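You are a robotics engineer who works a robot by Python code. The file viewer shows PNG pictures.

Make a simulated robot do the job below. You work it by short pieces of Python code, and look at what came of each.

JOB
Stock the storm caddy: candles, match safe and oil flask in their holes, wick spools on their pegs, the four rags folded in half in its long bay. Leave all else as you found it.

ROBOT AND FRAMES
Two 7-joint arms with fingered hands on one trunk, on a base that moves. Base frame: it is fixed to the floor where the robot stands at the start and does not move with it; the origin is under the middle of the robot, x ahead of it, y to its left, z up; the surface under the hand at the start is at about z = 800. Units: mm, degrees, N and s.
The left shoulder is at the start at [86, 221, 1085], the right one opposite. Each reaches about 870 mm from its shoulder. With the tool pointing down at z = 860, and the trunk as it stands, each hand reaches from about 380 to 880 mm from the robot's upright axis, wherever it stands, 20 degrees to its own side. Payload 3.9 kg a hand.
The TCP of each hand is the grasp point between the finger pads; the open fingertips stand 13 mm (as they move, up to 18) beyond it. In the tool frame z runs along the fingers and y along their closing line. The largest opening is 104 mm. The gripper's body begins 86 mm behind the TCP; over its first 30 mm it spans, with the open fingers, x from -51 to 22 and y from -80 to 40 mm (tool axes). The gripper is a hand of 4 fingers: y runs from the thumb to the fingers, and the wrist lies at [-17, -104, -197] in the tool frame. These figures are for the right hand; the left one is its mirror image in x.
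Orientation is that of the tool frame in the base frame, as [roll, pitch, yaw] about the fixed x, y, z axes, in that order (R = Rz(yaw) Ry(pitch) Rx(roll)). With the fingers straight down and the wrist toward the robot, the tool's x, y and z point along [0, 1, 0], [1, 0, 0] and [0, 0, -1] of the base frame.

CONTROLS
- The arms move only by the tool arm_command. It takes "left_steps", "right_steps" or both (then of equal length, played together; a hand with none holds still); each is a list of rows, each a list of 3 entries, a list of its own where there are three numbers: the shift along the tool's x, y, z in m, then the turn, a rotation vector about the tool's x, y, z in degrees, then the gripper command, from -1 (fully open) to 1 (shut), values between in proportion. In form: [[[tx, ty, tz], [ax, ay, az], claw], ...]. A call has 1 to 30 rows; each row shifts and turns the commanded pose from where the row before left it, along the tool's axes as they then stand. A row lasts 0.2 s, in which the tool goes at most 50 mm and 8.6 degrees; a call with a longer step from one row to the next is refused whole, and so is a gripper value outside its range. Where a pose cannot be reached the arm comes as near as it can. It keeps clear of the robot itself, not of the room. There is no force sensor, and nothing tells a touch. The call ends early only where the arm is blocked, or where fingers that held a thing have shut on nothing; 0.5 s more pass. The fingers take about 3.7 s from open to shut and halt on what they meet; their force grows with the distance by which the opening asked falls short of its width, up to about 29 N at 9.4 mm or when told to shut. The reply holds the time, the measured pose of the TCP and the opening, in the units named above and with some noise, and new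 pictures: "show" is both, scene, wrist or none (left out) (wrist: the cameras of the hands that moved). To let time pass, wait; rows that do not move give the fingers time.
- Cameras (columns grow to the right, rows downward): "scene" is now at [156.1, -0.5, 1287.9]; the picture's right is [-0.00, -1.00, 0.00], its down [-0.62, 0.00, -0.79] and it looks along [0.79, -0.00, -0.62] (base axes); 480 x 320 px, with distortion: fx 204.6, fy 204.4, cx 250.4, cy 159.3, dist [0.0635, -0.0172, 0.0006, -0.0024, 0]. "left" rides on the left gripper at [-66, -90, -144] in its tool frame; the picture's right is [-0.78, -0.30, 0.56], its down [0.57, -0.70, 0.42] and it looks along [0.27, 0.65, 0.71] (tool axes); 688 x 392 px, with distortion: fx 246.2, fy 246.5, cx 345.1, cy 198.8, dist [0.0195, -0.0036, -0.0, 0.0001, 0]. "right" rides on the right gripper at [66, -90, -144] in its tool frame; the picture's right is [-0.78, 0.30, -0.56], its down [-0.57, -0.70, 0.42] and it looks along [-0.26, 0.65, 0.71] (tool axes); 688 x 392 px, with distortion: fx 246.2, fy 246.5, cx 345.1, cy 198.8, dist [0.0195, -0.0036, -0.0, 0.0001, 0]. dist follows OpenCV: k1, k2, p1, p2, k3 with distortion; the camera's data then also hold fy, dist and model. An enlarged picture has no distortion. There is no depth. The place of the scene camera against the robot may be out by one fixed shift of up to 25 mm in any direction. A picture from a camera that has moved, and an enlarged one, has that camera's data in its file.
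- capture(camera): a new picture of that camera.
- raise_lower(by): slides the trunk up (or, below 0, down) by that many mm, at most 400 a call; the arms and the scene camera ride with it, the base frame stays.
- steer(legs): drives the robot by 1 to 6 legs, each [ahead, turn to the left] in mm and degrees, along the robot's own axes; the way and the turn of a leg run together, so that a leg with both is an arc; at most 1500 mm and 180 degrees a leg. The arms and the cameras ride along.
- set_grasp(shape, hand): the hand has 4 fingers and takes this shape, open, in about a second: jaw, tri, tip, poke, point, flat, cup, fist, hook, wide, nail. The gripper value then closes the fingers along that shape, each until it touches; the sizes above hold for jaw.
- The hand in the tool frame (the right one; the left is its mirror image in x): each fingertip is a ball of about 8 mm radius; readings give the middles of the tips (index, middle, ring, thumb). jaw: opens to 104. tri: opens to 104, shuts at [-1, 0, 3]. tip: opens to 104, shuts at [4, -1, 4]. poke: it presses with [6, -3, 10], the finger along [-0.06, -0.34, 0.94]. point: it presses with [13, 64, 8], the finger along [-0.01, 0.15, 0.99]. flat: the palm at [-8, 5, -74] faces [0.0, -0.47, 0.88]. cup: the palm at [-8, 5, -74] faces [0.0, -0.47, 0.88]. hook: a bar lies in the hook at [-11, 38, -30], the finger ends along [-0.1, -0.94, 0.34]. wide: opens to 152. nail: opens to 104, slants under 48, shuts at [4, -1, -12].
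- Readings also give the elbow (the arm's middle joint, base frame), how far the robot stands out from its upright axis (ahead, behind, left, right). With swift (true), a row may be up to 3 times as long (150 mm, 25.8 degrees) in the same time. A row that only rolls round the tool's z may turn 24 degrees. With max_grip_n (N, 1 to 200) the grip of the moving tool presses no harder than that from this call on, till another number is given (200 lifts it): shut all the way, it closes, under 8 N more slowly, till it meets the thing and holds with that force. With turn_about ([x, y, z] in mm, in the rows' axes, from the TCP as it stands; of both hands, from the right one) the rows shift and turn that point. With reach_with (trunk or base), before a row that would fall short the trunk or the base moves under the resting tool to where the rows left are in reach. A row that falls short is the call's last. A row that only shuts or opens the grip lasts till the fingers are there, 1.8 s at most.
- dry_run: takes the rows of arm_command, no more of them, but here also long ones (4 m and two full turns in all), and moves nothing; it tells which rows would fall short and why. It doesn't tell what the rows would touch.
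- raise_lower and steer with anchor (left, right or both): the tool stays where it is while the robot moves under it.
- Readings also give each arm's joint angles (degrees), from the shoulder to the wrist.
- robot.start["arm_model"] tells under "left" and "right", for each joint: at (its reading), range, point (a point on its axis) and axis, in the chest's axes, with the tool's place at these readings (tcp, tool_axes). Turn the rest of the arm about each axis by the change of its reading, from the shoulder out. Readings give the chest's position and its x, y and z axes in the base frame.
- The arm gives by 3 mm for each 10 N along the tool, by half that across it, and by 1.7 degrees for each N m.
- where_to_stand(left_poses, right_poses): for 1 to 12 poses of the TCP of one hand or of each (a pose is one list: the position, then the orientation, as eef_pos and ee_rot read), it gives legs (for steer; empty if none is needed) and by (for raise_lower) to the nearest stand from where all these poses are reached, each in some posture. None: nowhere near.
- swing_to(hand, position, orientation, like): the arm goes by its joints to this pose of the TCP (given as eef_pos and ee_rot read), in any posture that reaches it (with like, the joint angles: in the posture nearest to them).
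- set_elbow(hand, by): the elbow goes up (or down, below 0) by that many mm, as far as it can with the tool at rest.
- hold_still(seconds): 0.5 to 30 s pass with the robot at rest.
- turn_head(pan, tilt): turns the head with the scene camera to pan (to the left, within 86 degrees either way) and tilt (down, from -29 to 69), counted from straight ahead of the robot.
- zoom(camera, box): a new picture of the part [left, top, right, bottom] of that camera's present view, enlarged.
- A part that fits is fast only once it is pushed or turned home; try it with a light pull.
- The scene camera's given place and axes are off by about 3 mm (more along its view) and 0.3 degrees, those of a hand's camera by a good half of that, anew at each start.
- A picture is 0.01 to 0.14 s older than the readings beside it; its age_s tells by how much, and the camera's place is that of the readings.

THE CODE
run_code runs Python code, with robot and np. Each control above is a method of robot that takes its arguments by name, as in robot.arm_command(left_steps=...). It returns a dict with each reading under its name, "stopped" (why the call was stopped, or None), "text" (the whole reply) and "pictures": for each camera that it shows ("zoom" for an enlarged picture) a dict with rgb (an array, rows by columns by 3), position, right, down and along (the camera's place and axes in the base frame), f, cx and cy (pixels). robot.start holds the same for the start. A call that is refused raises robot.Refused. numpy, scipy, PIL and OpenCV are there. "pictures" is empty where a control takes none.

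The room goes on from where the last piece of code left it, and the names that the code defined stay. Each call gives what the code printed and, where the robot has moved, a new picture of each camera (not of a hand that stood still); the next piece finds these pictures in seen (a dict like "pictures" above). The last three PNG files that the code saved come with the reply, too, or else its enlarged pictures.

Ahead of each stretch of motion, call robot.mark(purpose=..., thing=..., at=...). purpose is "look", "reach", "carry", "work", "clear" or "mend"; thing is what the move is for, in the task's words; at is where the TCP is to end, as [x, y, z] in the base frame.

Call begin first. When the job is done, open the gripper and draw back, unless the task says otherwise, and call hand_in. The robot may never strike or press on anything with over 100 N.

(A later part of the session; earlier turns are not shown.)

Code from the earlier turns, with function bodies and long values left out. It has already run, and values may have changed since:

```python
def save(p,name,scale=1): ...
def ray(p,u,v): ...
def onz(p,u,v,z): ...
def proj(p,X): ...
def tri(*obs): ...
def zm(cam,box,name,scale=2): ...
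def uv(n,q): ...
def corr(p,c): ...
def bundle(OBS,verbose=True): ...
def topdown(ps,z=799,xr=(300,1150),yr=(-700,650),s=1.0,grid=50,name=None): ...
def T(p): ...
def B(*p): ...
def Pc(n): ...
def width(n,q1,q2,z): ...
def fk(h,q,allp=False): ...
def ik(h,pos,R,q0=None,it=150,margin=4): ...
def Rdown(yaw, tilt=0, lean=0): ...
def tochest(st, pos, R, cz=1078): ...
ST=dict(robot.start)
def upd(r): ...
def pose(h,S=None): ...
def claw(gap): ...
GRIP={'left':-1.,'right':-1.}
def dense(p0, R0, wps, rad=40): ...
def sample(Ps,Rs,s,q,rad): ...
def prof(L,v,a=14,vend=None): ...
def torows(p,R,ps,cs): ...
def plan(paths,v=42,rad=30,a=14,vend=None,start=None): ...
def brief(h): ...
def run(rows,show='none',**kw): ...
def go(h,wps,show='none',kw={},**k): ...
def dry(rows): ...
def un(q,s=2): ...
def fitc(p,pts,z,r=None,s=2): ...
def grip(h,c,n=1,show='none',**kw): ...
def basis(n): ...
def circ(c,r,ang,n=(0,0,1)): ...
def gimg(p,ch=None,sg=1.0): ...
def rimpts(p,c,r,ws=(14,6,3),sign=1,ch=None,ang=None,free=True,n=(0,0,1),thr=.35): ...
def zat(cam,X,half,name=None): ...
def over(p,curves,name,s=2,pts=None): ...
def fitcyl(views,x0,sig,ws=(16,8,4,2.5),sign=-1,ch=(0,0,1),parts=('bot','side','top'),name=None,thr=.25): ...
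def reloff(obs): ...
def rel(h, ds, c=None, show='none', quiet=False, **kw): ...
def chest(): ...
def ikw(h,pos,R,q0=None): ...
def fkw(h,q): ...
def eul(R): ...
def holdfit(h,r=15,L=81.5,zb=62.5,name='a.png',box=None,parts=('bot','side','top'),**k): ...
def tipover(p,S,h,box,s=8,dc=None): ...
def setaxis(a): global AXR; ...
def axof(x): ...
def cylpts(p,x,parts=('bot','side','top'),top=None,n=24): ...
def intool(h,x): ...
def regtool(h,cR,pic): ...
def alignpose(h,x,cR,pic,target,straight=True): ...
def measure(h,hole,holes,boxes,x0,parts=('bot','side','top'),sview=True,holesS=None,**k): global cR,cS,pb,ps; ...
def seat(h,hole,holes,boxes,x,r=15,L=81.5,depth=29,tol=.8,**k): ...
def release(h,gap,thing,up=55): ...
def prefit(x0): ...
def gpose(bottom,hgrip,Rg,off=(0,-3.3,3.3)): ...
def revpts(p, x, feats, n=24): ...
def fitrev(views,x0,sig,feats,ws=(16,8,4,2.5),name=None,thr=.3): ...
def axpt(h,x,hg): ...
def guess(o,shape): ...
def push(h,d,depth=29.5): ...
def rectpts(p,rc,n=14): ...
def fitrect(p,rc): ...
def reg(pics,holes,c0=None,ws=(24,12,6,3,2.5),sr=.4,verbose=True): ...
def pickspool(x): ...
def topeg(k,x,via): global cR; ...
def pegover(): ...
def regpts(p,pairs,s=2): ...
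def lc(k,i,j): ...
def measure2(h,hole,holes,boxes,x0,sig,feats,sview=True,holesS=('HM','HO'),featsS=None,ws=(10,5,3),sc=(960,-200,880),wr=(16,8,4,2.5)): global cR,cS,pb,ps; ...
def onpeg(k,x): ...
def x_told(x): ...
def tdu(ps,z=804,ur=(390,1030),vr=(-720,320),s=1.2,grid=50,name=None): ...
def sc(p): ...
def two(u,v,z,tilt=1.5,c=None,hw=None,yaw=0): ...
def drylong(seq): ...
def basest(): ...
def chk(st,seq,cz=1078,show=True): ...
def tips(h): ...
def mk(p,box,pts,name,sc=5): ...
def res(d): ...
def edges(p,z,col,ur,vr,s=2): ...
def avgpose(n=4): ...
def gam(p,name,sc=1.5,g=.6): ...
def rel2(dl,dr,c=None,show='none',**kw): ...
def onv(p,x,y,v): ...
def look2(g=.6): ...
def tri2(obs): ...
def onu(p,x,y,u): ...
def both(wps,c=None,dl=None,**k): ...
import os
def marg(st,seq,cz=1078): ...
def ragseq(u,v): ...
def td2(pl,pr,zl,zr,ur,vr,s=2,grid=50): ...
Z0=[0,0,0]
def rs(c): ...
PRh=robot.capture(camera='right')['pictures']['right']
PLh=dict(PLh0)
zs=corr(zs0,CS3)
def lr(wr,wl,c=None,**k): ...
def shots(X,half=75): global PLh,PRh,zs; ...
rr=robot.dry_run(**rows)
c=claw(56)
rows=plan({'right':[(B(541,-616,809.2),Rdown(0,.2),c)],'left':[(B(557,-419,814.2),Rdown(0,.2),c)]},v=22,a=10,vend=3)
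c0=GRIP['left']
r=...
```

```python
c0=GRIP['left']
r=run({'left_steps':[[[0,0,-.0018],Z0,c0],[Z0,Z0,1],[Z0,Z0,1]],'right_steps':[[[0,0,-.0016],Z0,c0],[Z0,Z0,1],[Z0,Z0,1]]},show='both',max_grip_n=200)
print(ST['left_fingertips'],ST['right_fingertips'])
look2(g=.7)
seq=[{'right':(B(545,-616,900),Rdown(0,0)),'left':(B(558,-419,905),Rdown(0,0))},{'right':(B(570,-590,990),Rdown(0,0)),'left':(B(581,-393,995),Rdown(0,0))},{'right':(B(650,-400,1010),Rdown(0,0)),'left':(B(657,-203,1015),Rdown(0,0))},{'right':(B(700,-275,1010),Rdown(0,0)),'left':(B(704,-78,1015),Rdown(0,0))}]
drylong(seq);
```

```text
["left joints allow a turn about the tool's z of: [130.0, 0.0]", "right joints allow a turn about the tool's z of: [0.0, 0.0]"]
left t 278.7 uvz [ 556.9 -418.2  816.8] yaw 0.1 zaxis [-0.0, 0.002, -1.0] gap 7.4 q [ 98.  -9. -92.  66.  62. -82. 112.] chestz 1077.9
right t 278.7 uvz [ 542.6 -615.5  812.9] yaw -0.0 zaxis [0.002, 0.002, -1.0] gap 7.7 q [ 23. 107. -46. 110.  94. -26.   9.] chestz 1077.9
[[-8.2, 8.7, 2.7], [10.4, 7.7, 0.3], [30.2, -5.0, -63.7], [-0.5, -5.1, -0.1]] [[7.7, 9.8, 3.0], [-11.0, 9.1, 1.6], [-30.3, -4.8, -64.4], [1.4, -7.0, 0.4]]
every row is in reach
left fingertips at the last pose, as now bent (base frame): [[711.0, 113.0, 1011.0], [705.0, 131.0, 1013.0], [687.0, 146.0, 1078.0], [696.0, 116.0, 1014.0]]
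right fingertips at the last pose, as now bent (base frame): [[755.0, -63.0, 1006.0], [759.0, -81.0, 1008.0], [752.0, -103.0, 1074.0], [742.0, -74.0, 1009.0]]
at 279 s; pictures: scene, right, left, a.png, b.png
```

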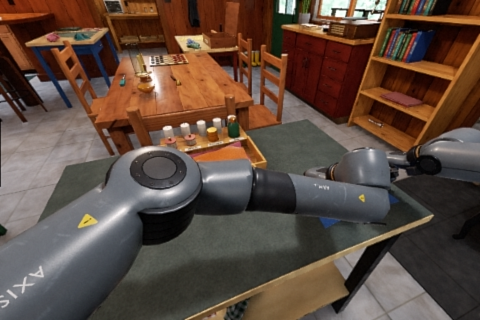

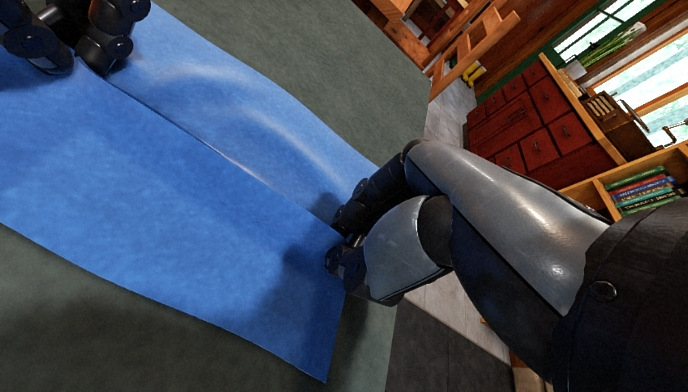

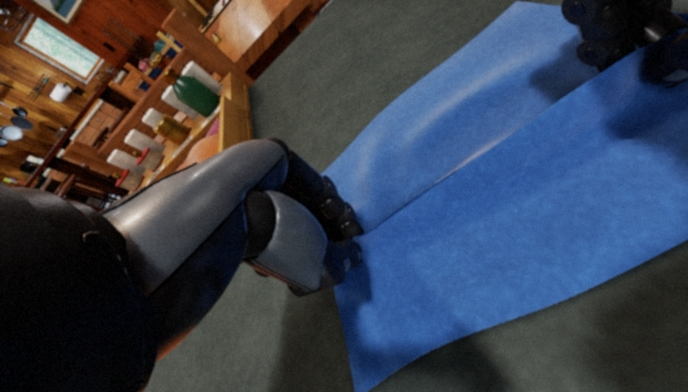

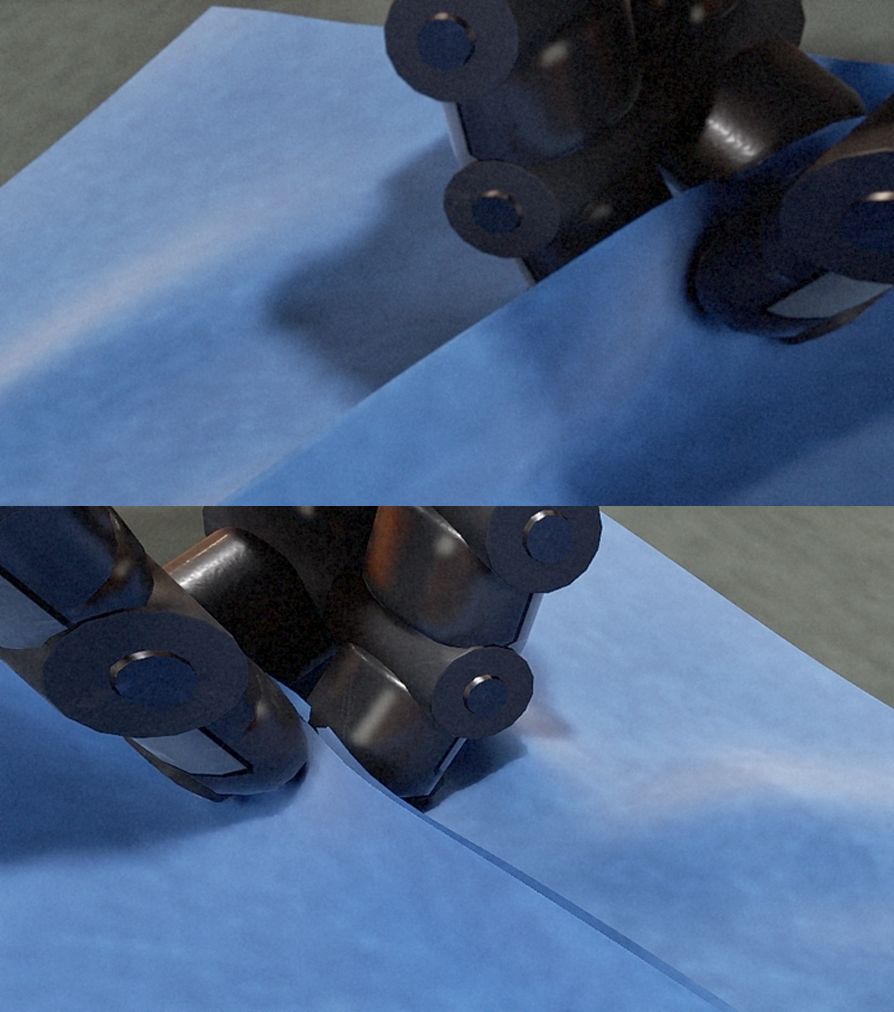

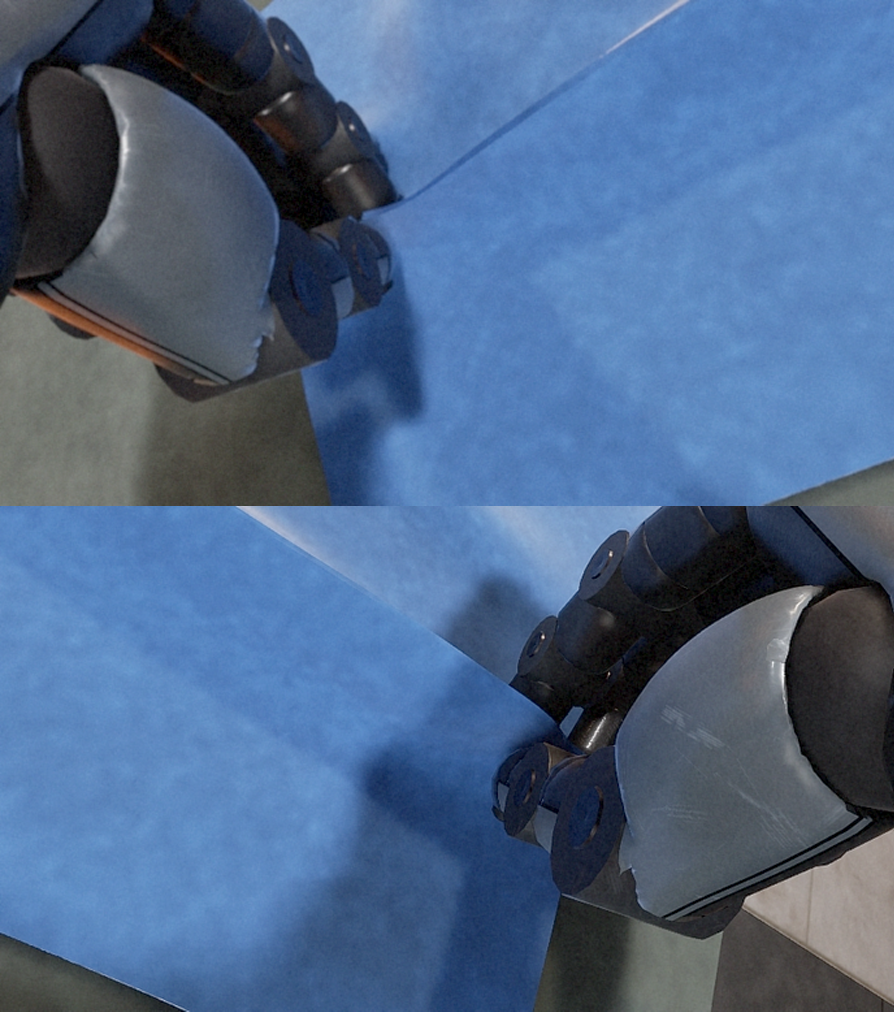

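```python
robot.mark(purpose='carry',thing='rag (blue)',at=B(685,-275,1010).round().tolist())
d=[(0,0,1),(0,0,3),(0,0,7),(0,0,13),(1,0,20),(1,0,26)]
rows=plan({'right':[(B(544,-615.5,890),Rdown(0,0)),(B(552,-610,965),Rdown(0,0)),(B(585,-555,1008),Rdown(0,0)),(B(660,-340,1012),Rdown(0,0)),(B(685,-275,1010),Rdown(0,0))],
           'left':[(B(557,-418.2,894),Rdown(0,0)),(B(564,-412.7,969),Rdown(0,0)),(B(595,-357.7,1012),Rdown(0,0)),(B(666,-142.5,1017),Rdown(0,0)),(B(689,-77.5,1015),Rdown(0,0))]},v=32,a=5,vend=5)
dry(rows)
r=run(rows,show='none')
print(ST['left_fingertips'],ST['right_fingertips'])
```

```text
23 rows: every row is in reach
left fingertips at the last pose, as now bent (base frame): [[696.0, 110.0, 1011.0], [690.0, 128.0, 1014.0], [672.0, 142.0, 1079.0], [681.0, 113.0, 1015.0]]
right fingertips at the last pose, as now bent (base frame): [[741.0, -67.0, 1005.0], [745.0, -85.0, 1007.0], [738.0, -107.0, 1073.0], [727.0, -78.0, 1008.0]]
["left joints allow a turn about the tool's z of: [170.0, -50.0]", "right joints allow a turn about the tool's z of: [40.0, -130.0]"]
right t 283.9 uvz [ 685.  -276.3 1009.3] yaw -0.2 zaxis [-0.0, -0.002, -1.0] gap 3.4 q [ 69.  61. -48. 115.  64. -83.  54.] chestz 1078.4
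left t 283.9 uvz [ 690.8  -78.2 1014.3] yaw -0.0 zaxis [-0.005, 0.0, -1.0] gap 0.0 q [ 99.  65. -80. 120.  72. -83.  89.] chestz 1078.4
[[-6.4, 8.0, 4.5], [11.2, 6.3, 1.8], [29.5, -4.0, -63.6], [-0.3, -6.3, 3.0]] [[8.0, 8.7, 4.3], [-11.3, 7.5, 2.7], [-29.9, -3.9, -63.9], [0.7, -7.9, 1.1]]
at 284 s; pictures: scene, right, left
```

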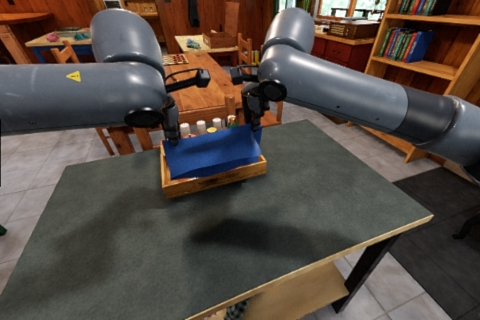

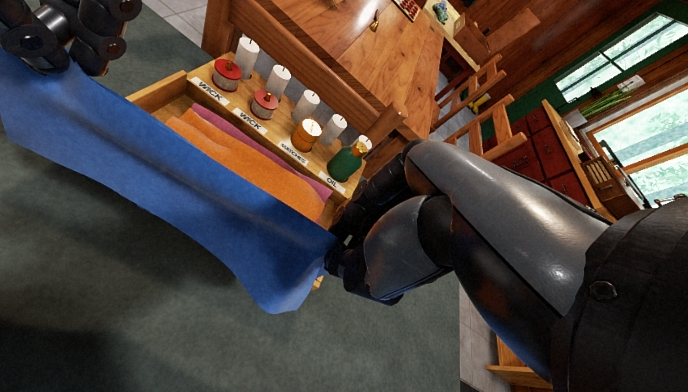

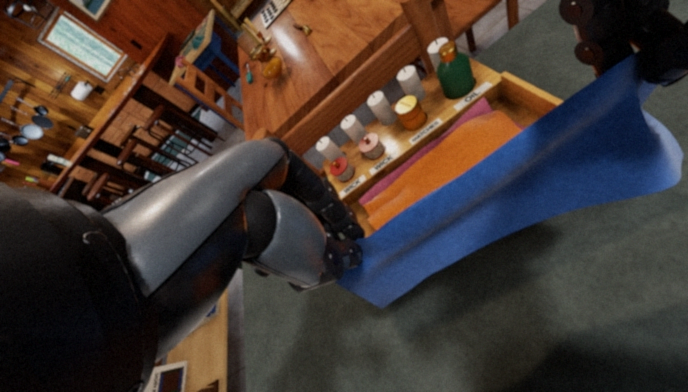

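```python
shots(B(690,-180,935),80)
```

```text
at 285 s; pictures: zs.png, l.png, r.png
```

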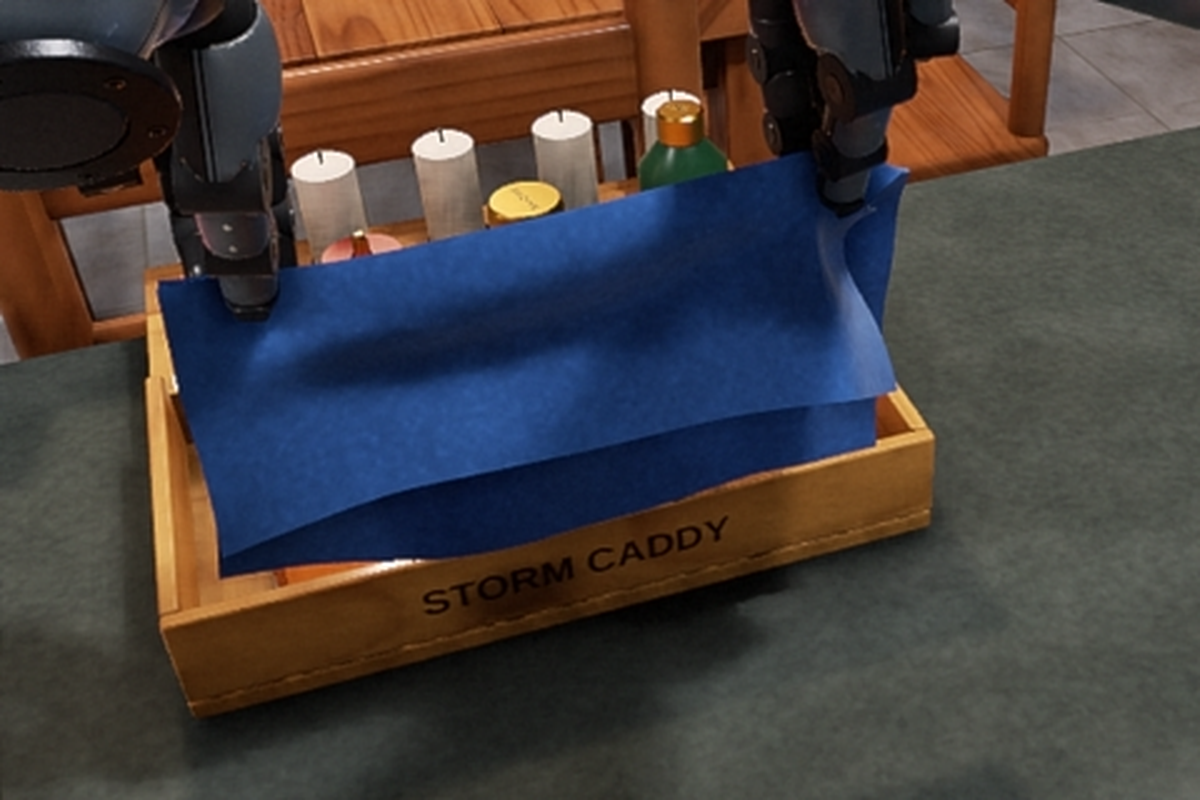

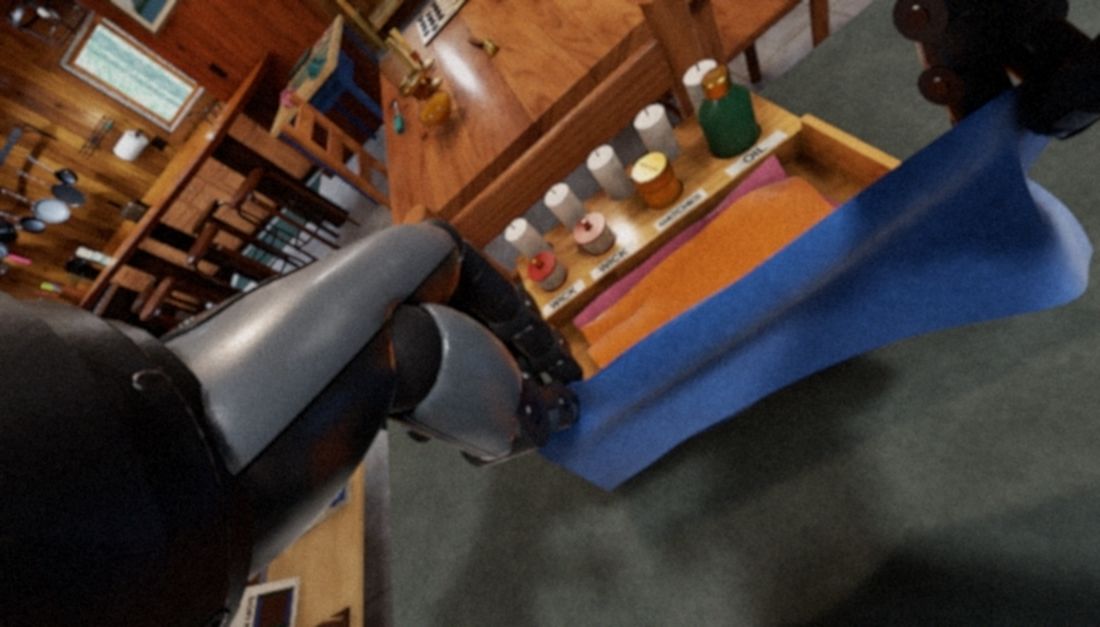

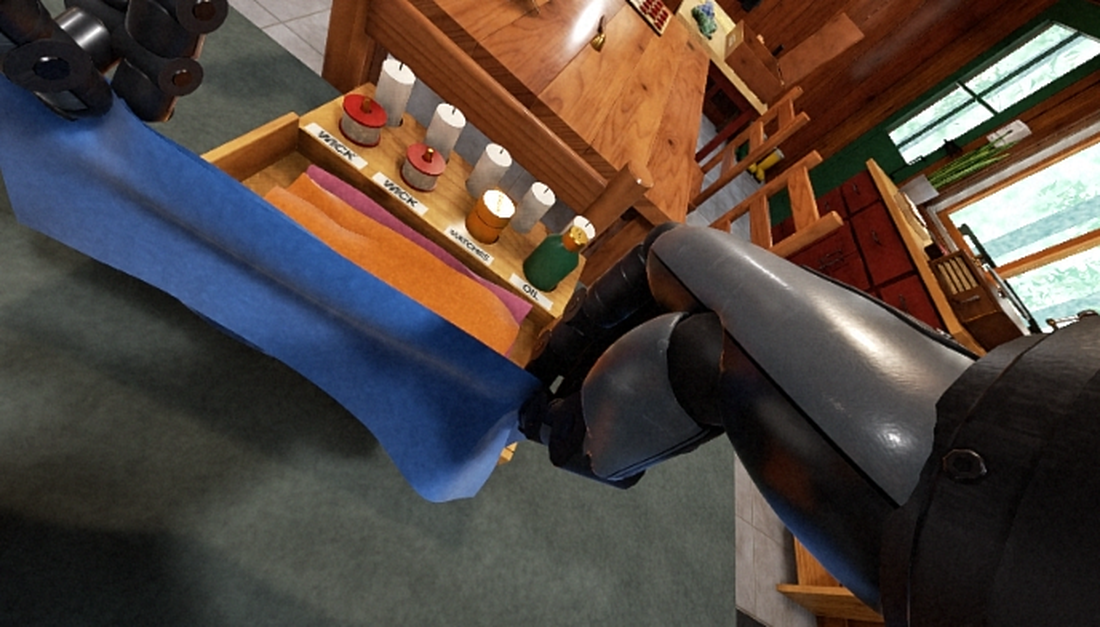

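```python
print('near left',tri2([(zs,225/2.5,557/2.5),(PLh,610/1.6,491/1.6)]),tri2([(PRh,18/1.6,222/1.6),(PLh,610/1.6,491/1.6)]))
print('near right',tri2([(zs,896/2.5,392/2.5),(PRh,474/1.6,496/1.6)]))
for nm,x,y in[('far left',220,577),('far right',876,446),('far mid',520,550),('near mid',520,468),('apex l',158,282),('apex r',908,170)]:
    print(nm,[onu(zs,x/2.5,y/2.5,u).round() for u in(660,675,690,705)])
```

```text
near left (array([670.5, -53.4, 913.4]), [0.4, 0.4]) (array([668. , -57. , 923.3]), [0.3, 0.3])
near right (array([ 656. , -290.7,  929.9]), [0.9, 0.9])
far left [array([660., -52., 914.]), array([675., -50., 901.]), array([690., -48., 888.]), array([705., -46., 875.])]
far right [array([ 660., -284.,  903.]), array([ 675., -291.,  890.]), array([ 690., -297.,  876.]), array([ 705., -304.,  863.])]
far mid [array([ 660., -149.,  894.]), array([ 675., -150.,  881.]), array([ 690., -152.,  867.]), array([ 705., -153.,  854.])]
near mid [array([ 660., -153.,  931.]), array([ 675., -155.,  919.]), array([ 690., -157.,  906.]), array([ 705., -158.,  894.])]
apex l [array([ 660.,  -61., 1027.]), array([ 675.,  -59., 1018.]), array([ 690.,  -57., 1010.]), array([ 705.,  -56., 1001.])]
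apex r [array([ 660., -293., 1018.]), array([ 675., -300., 1009.]), array([ 690., -306., 1000.]), array([ 705., -313.,  991.])]
at 285 s; pictures: none, as the robot has not moved
```

```python
robot.mark(purpose='carry',thing='rag (blue)',at=B(758,-277,940).round().tolist())
w=[(714,1009,0),(718,988,0),(735,975,0),(754,961,0),(758,940,0)]
rows=lr([(u,-277,z,t) for u,z,t in w],[(u,-86,z,t) for u,z,t in w],v=13,a=6,vend=5,rad=5)
dry(rows)
r=run(rows,show='none')
shots(B(770,-180,890),70)
```

```text
11 rows: every row is in reach
left fingertips at the last pose, as now bent (base frame): [[764.0, 129.0, 940.0], [757.0, 146.0, 943.0], [742.0, 161.0, 1009.0], [748.0, 132.0, 943.0]]
right fingertips at the last pose, as now bent (base frame): [[811.0, -47.0, 936.0], [814.0, -66.0, 938.0], [809.0, -87.0, 1004.0], [797.0, -59.0, 939.0]]
["left joints allow a turn about the tool's z of: [140.0, -50.0]", "right joints allow a turn about the tool's z of: [30.0, -100.0]"]
right t 287.2 uvz [ 758.  -276.1  939.4] yaw 0.3 zaxis [-0.0, 0.005, -1.0] gap 3.4 q [ 69.  51. -56.  98.  57. -73.  49.] chestz 1077.0
left t 287.2 uvz [761.6 -79.6 945. ] yaw 0.0 zaxis [0.002, -0.002, -1.0] gap 0.0 q [ 93.  58. -85. 107.  63. -74.  86.] chestz 1077.0
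at 288 s; pictures: scene, right, left, zs.png, l.png, r.png
```

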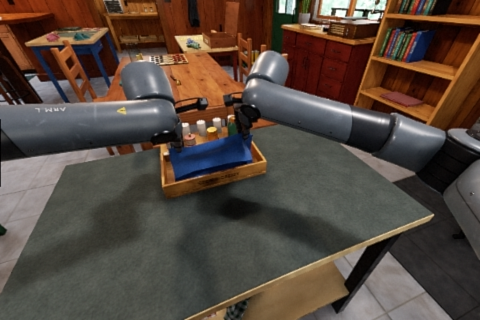

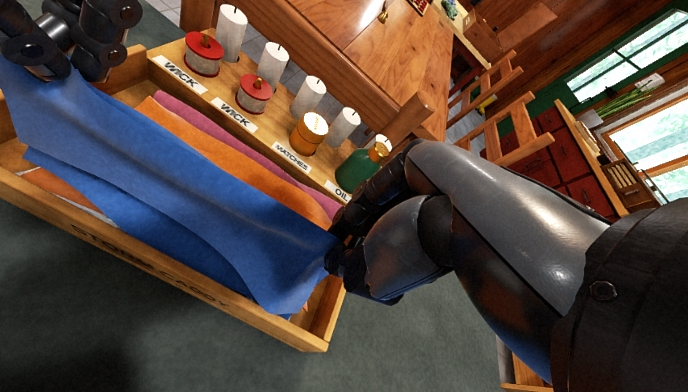

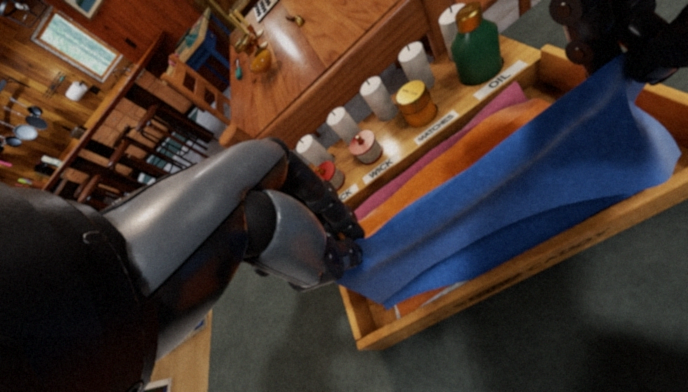

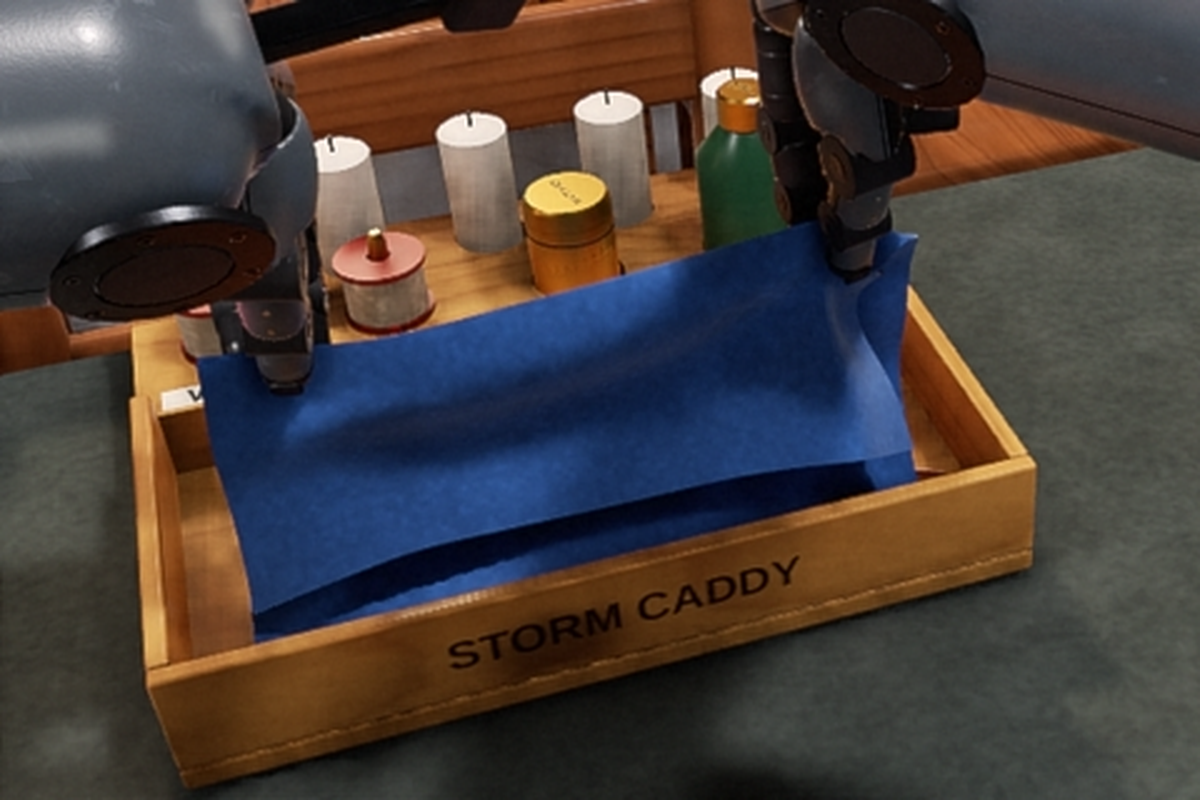

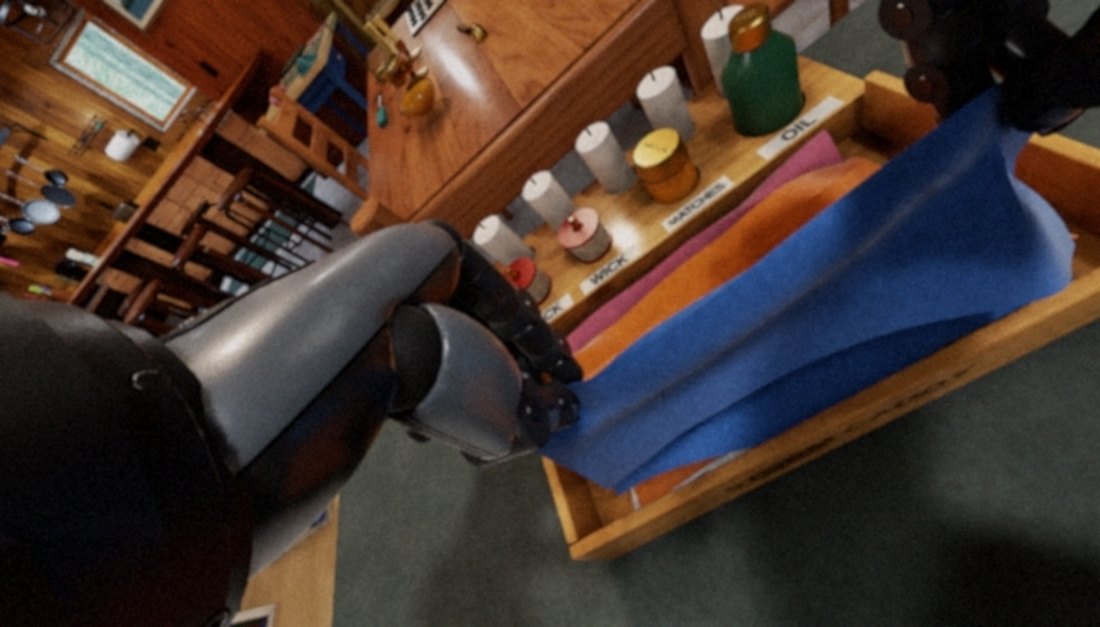

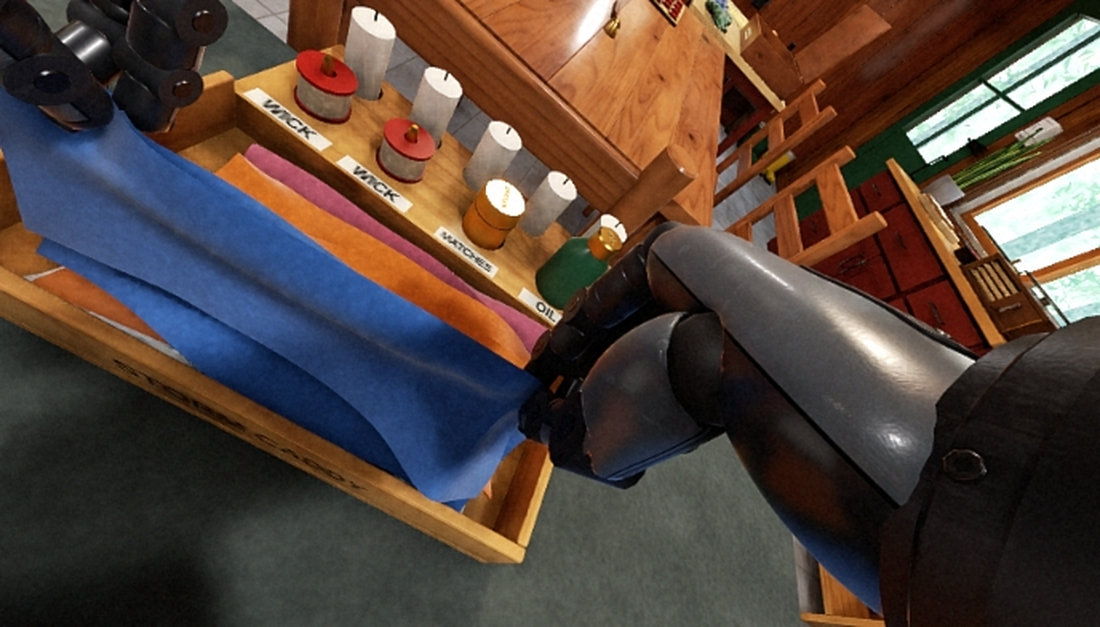

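```python
robot.mark(purpose='carry',thing='rag (blue)',at=B(822,-277,868).round().tolist())
wr=[(762,-277,920,0),(794,-277,894,3),(820,-277,868,5)]
wl=[(764,-86,921,0),(797,-86,892,3),(826,-86,862,5)]
rows=lr(wr,wl,v=14,a=7,vend=5,rad=5)
r=run(rows,show='none')
shots(B(800,-180,860),65)
```

```text
["left joints allow a turn about the tool's z of: [110.0, -40.0]", "right joints allow a turn about the tool's z of: [40.0, -70.0]"]
right t 289.9 uvz [ 819.8 -277.6  868.6] yaw 0.0 zaxis [0.084, -0.003, -0.996] gap 3.4 q [ 66.  42. -61.  83.  47. -61.  48.] chestz 1076.8
left t 289.9 uvz [830.8 -79.  866.9] yaw -0.2 zaxis [0.085, 0.001, -0.996] gap 0.0 q [ 86.  50. -91.  92.  51. -63.  87.] chestz 1076.8
at 290 s; pictures: scene, right, left, zs.png, l.png, r.png
```

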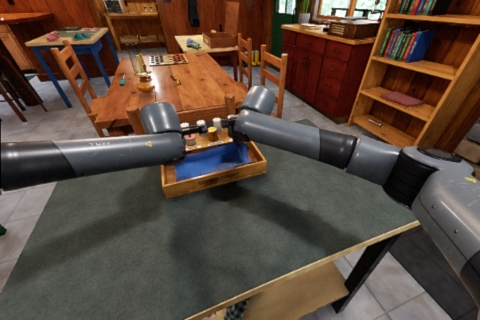

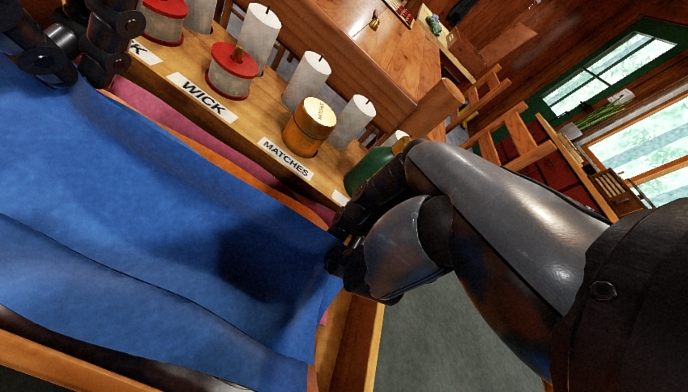

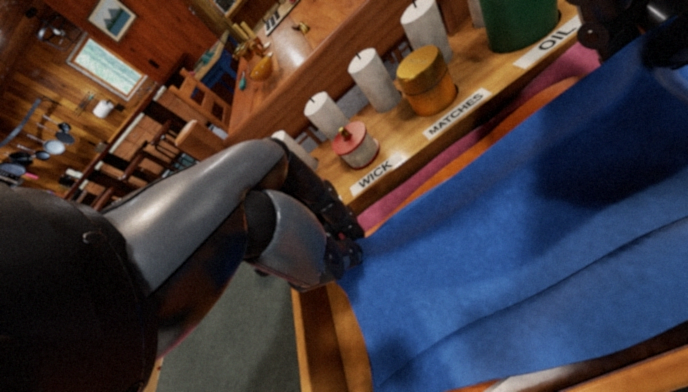

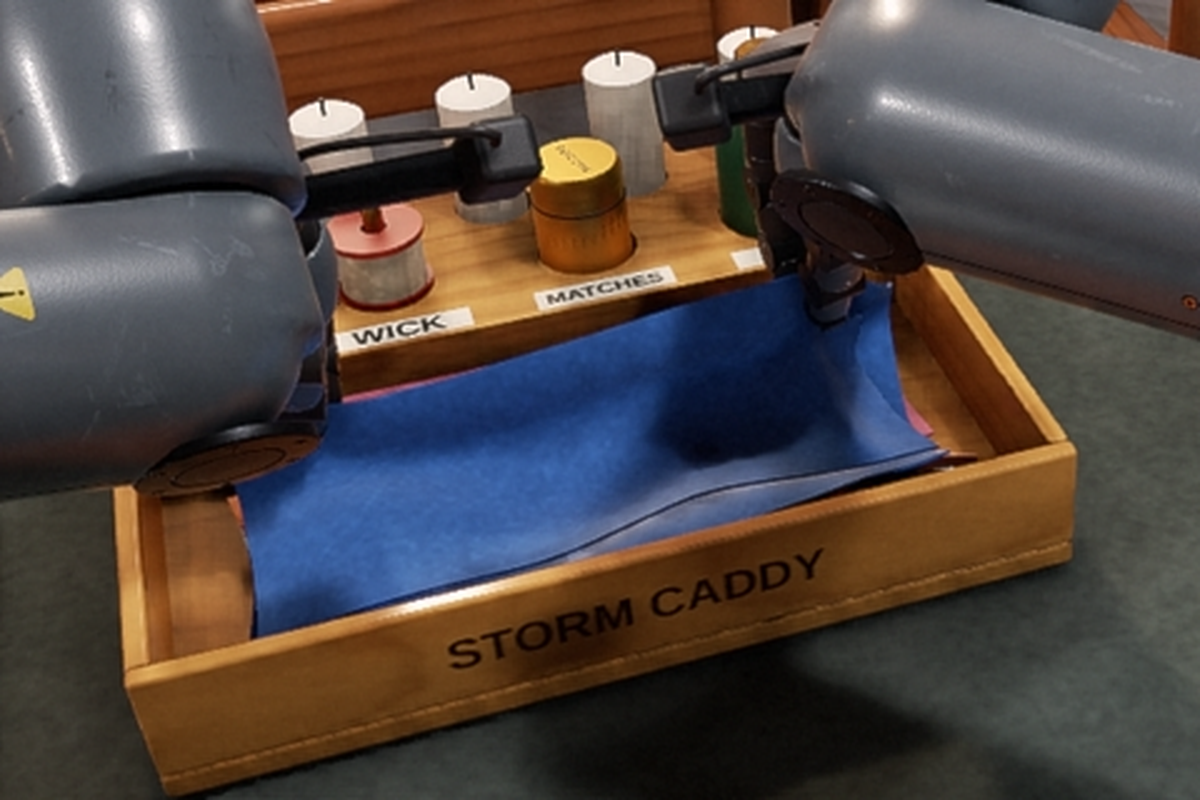

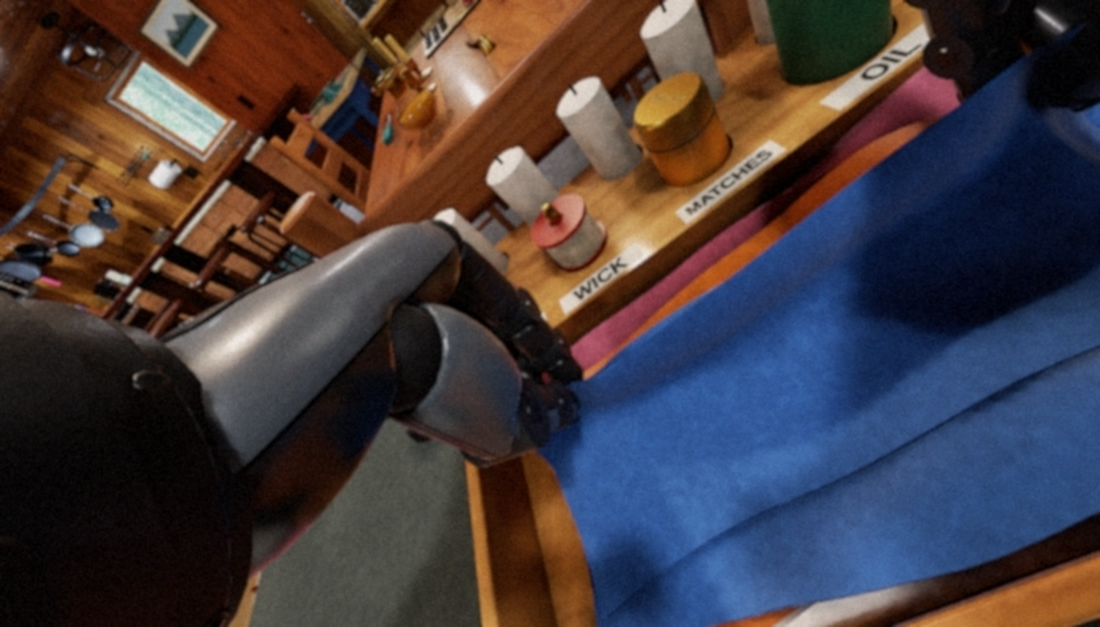

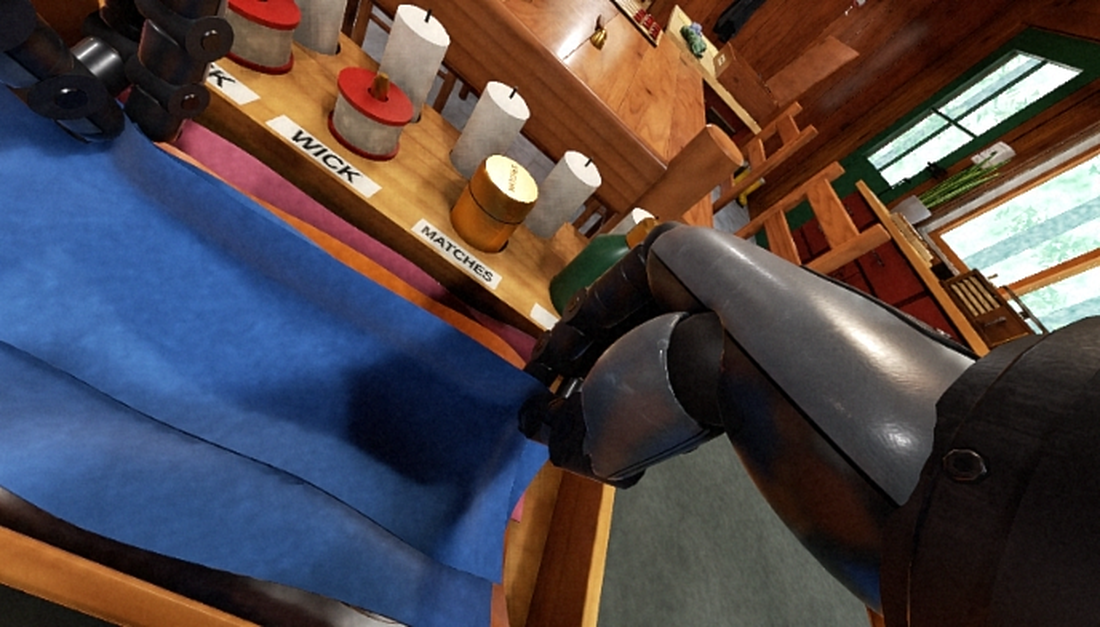

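```python
robot.mark(purpose='clear',thing='rag (blue)',at=B(790,-277,955).round().tolist())
c=claw(28)
d=[(1,0,0),(2,0,0),(2,0,0),(1,0,1),(0,0,3),(0,0,8),(0,0,15),(-6,0,20),(-14,0,22),(-12,0,14),(-4,0,5)]
r=rel2(d,d,c=c,show='none')
```

```text
["left joints allow a turn about the tool's z of: [120.0, -40.0]", "right joints allow a turn about the tool's z of: [40.0, -90.0]"]
left t 292.6 uvz [800.5 -78.8 955.2] yaw -0.2 zaxis [0.085, 0.001, -0.996] gap 29.5 q [ 93.  56. -87. 101.  59. -71.  84.] chestz 1077.0
right t 292.6 uvz [ 789.5 -278.   956. ] yaw -0.1 zaxis [0.085, -0.002, -0.996] gap 28.8 q [ 70.  49. -56.  93.  53. -70.  48.] chestz 1077.0
at 293 s; pictures: scene, right, left
```

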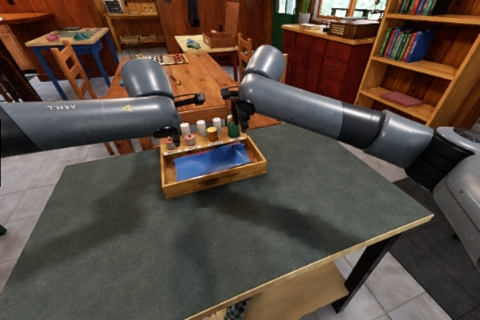

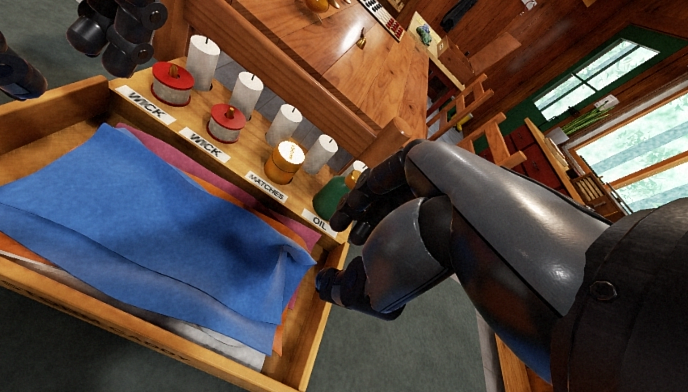

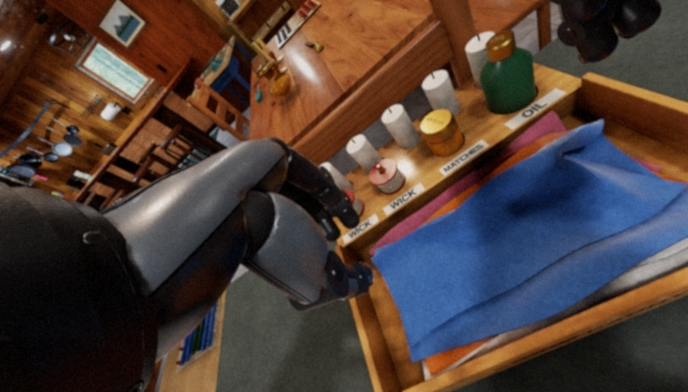

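```python
shots(B(800,-185,850),60)
os.remove('l.png')
td2(dict(PLh),PRh,845,845,(700,920),(-350,-10),s=2.2,grid=20)
```

```text
at 293 s; pictures: zs.png, r.png, td.png
```

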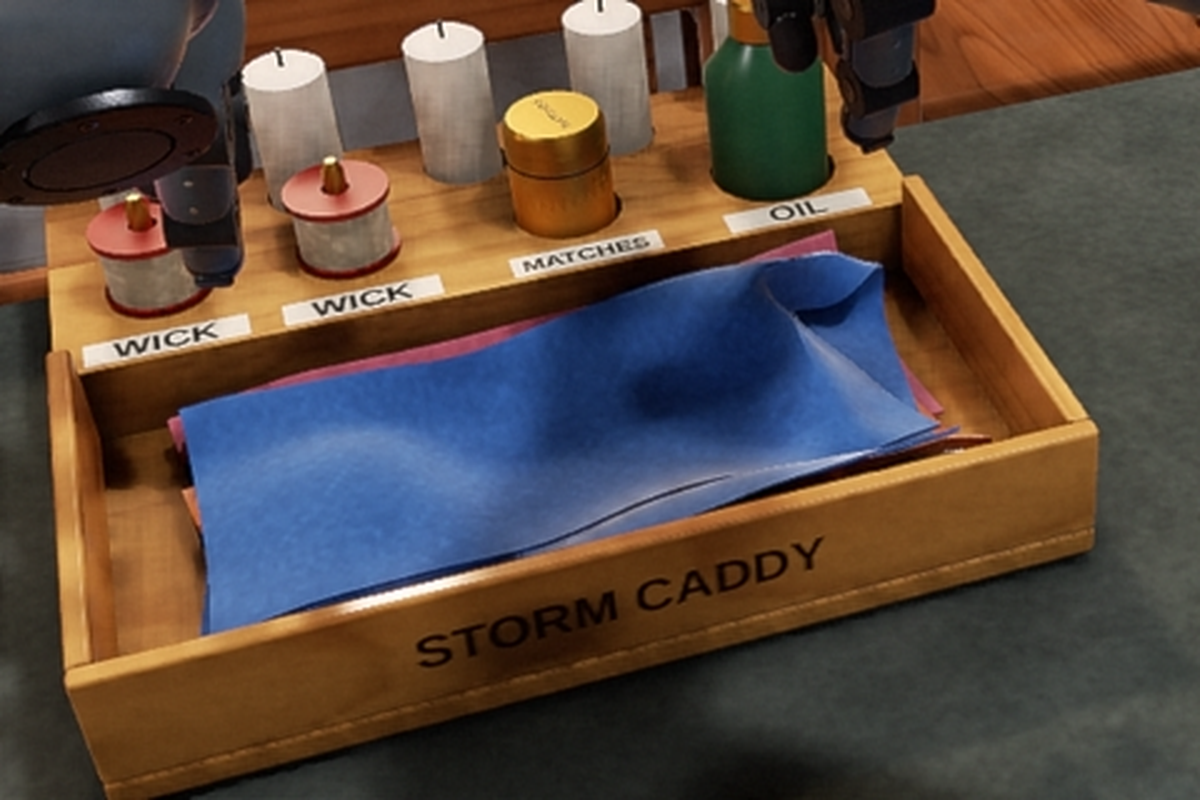

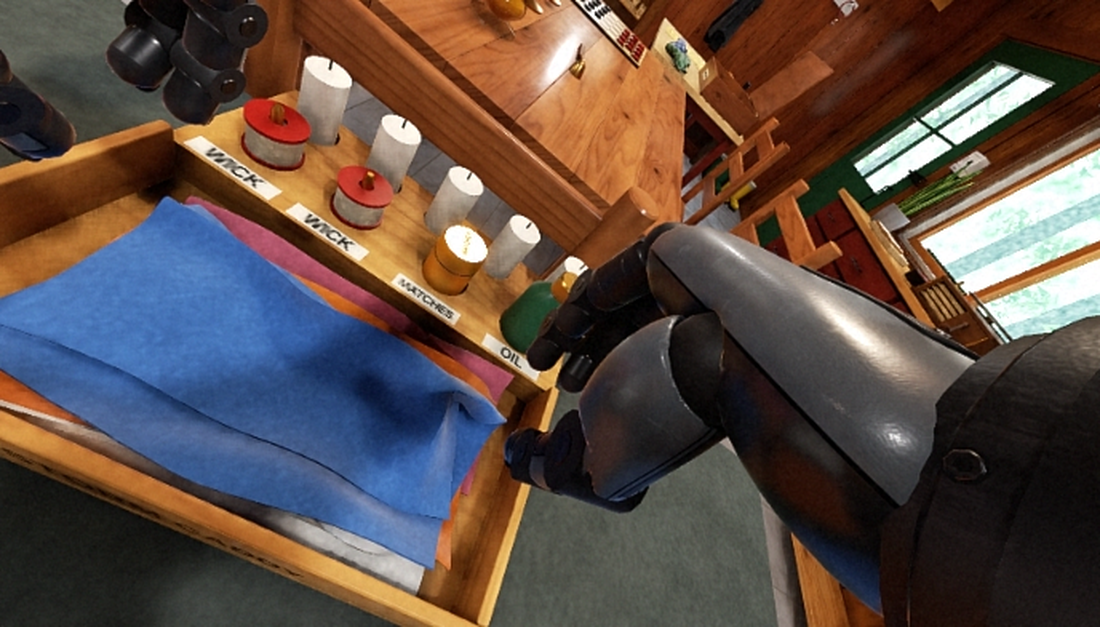

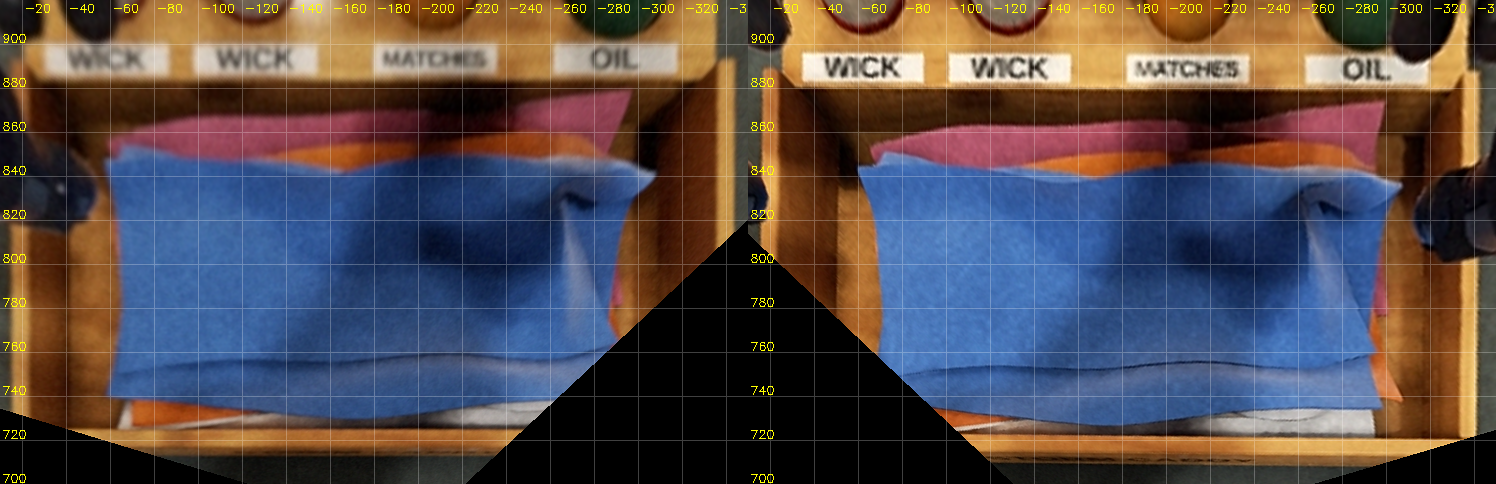

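```python
PLh2=dict(PLh)
print('fold r',tri2([(zs,882/2.5,266/2.5),(PRh,505/1.6,421/1.6)]),tri2([(PLh,604,121),(PRh,505/1.6,421/1.6)]))
print('crease',tri2([(zs,772/2.5,283/2.5),(PRh,452/1.6,392/1.6)]))
print('fold l',tri2([(zs,179/2.5,410/2.5),(PRh,166/1.6,197/1.6)]))
print('top r corner',tri2([(zs,940/2.5,426/2.5),(PRh,449/1.6,519/1.6)]),'low r corner',tri2([(zs,958/2.5,429/2.5),(PRh,434/1.6,568/1.6)]))
zr=zat('right',B(810,-270,850),75,'zr');zl=zat('left',B(815,-263,855),75,'zl');z=zat('scene',B(810,-275,850),22,'zs2')
```

```text
fold r (array([ 832.5, -303.4,  849.1]), [1.2, 1.2]) (array([ 837.1, -306.9,  843.9]), [1.2, 1.2])
crease (array([ 825.8, -259.1,  856.1]), [0.2, 0.2])
fold l (array([846.6, -57.1, 839.8]), [0.2, 0.2])
top r corner (array([ 765.9, -300.9,  825.7]), [1.1, 1.1]) low r corner (array([ 734.5, -295.6,  849.6]), [1.3, 1.3])
at 293 s; pictures: zr.png, zl.png, zs2.png
```

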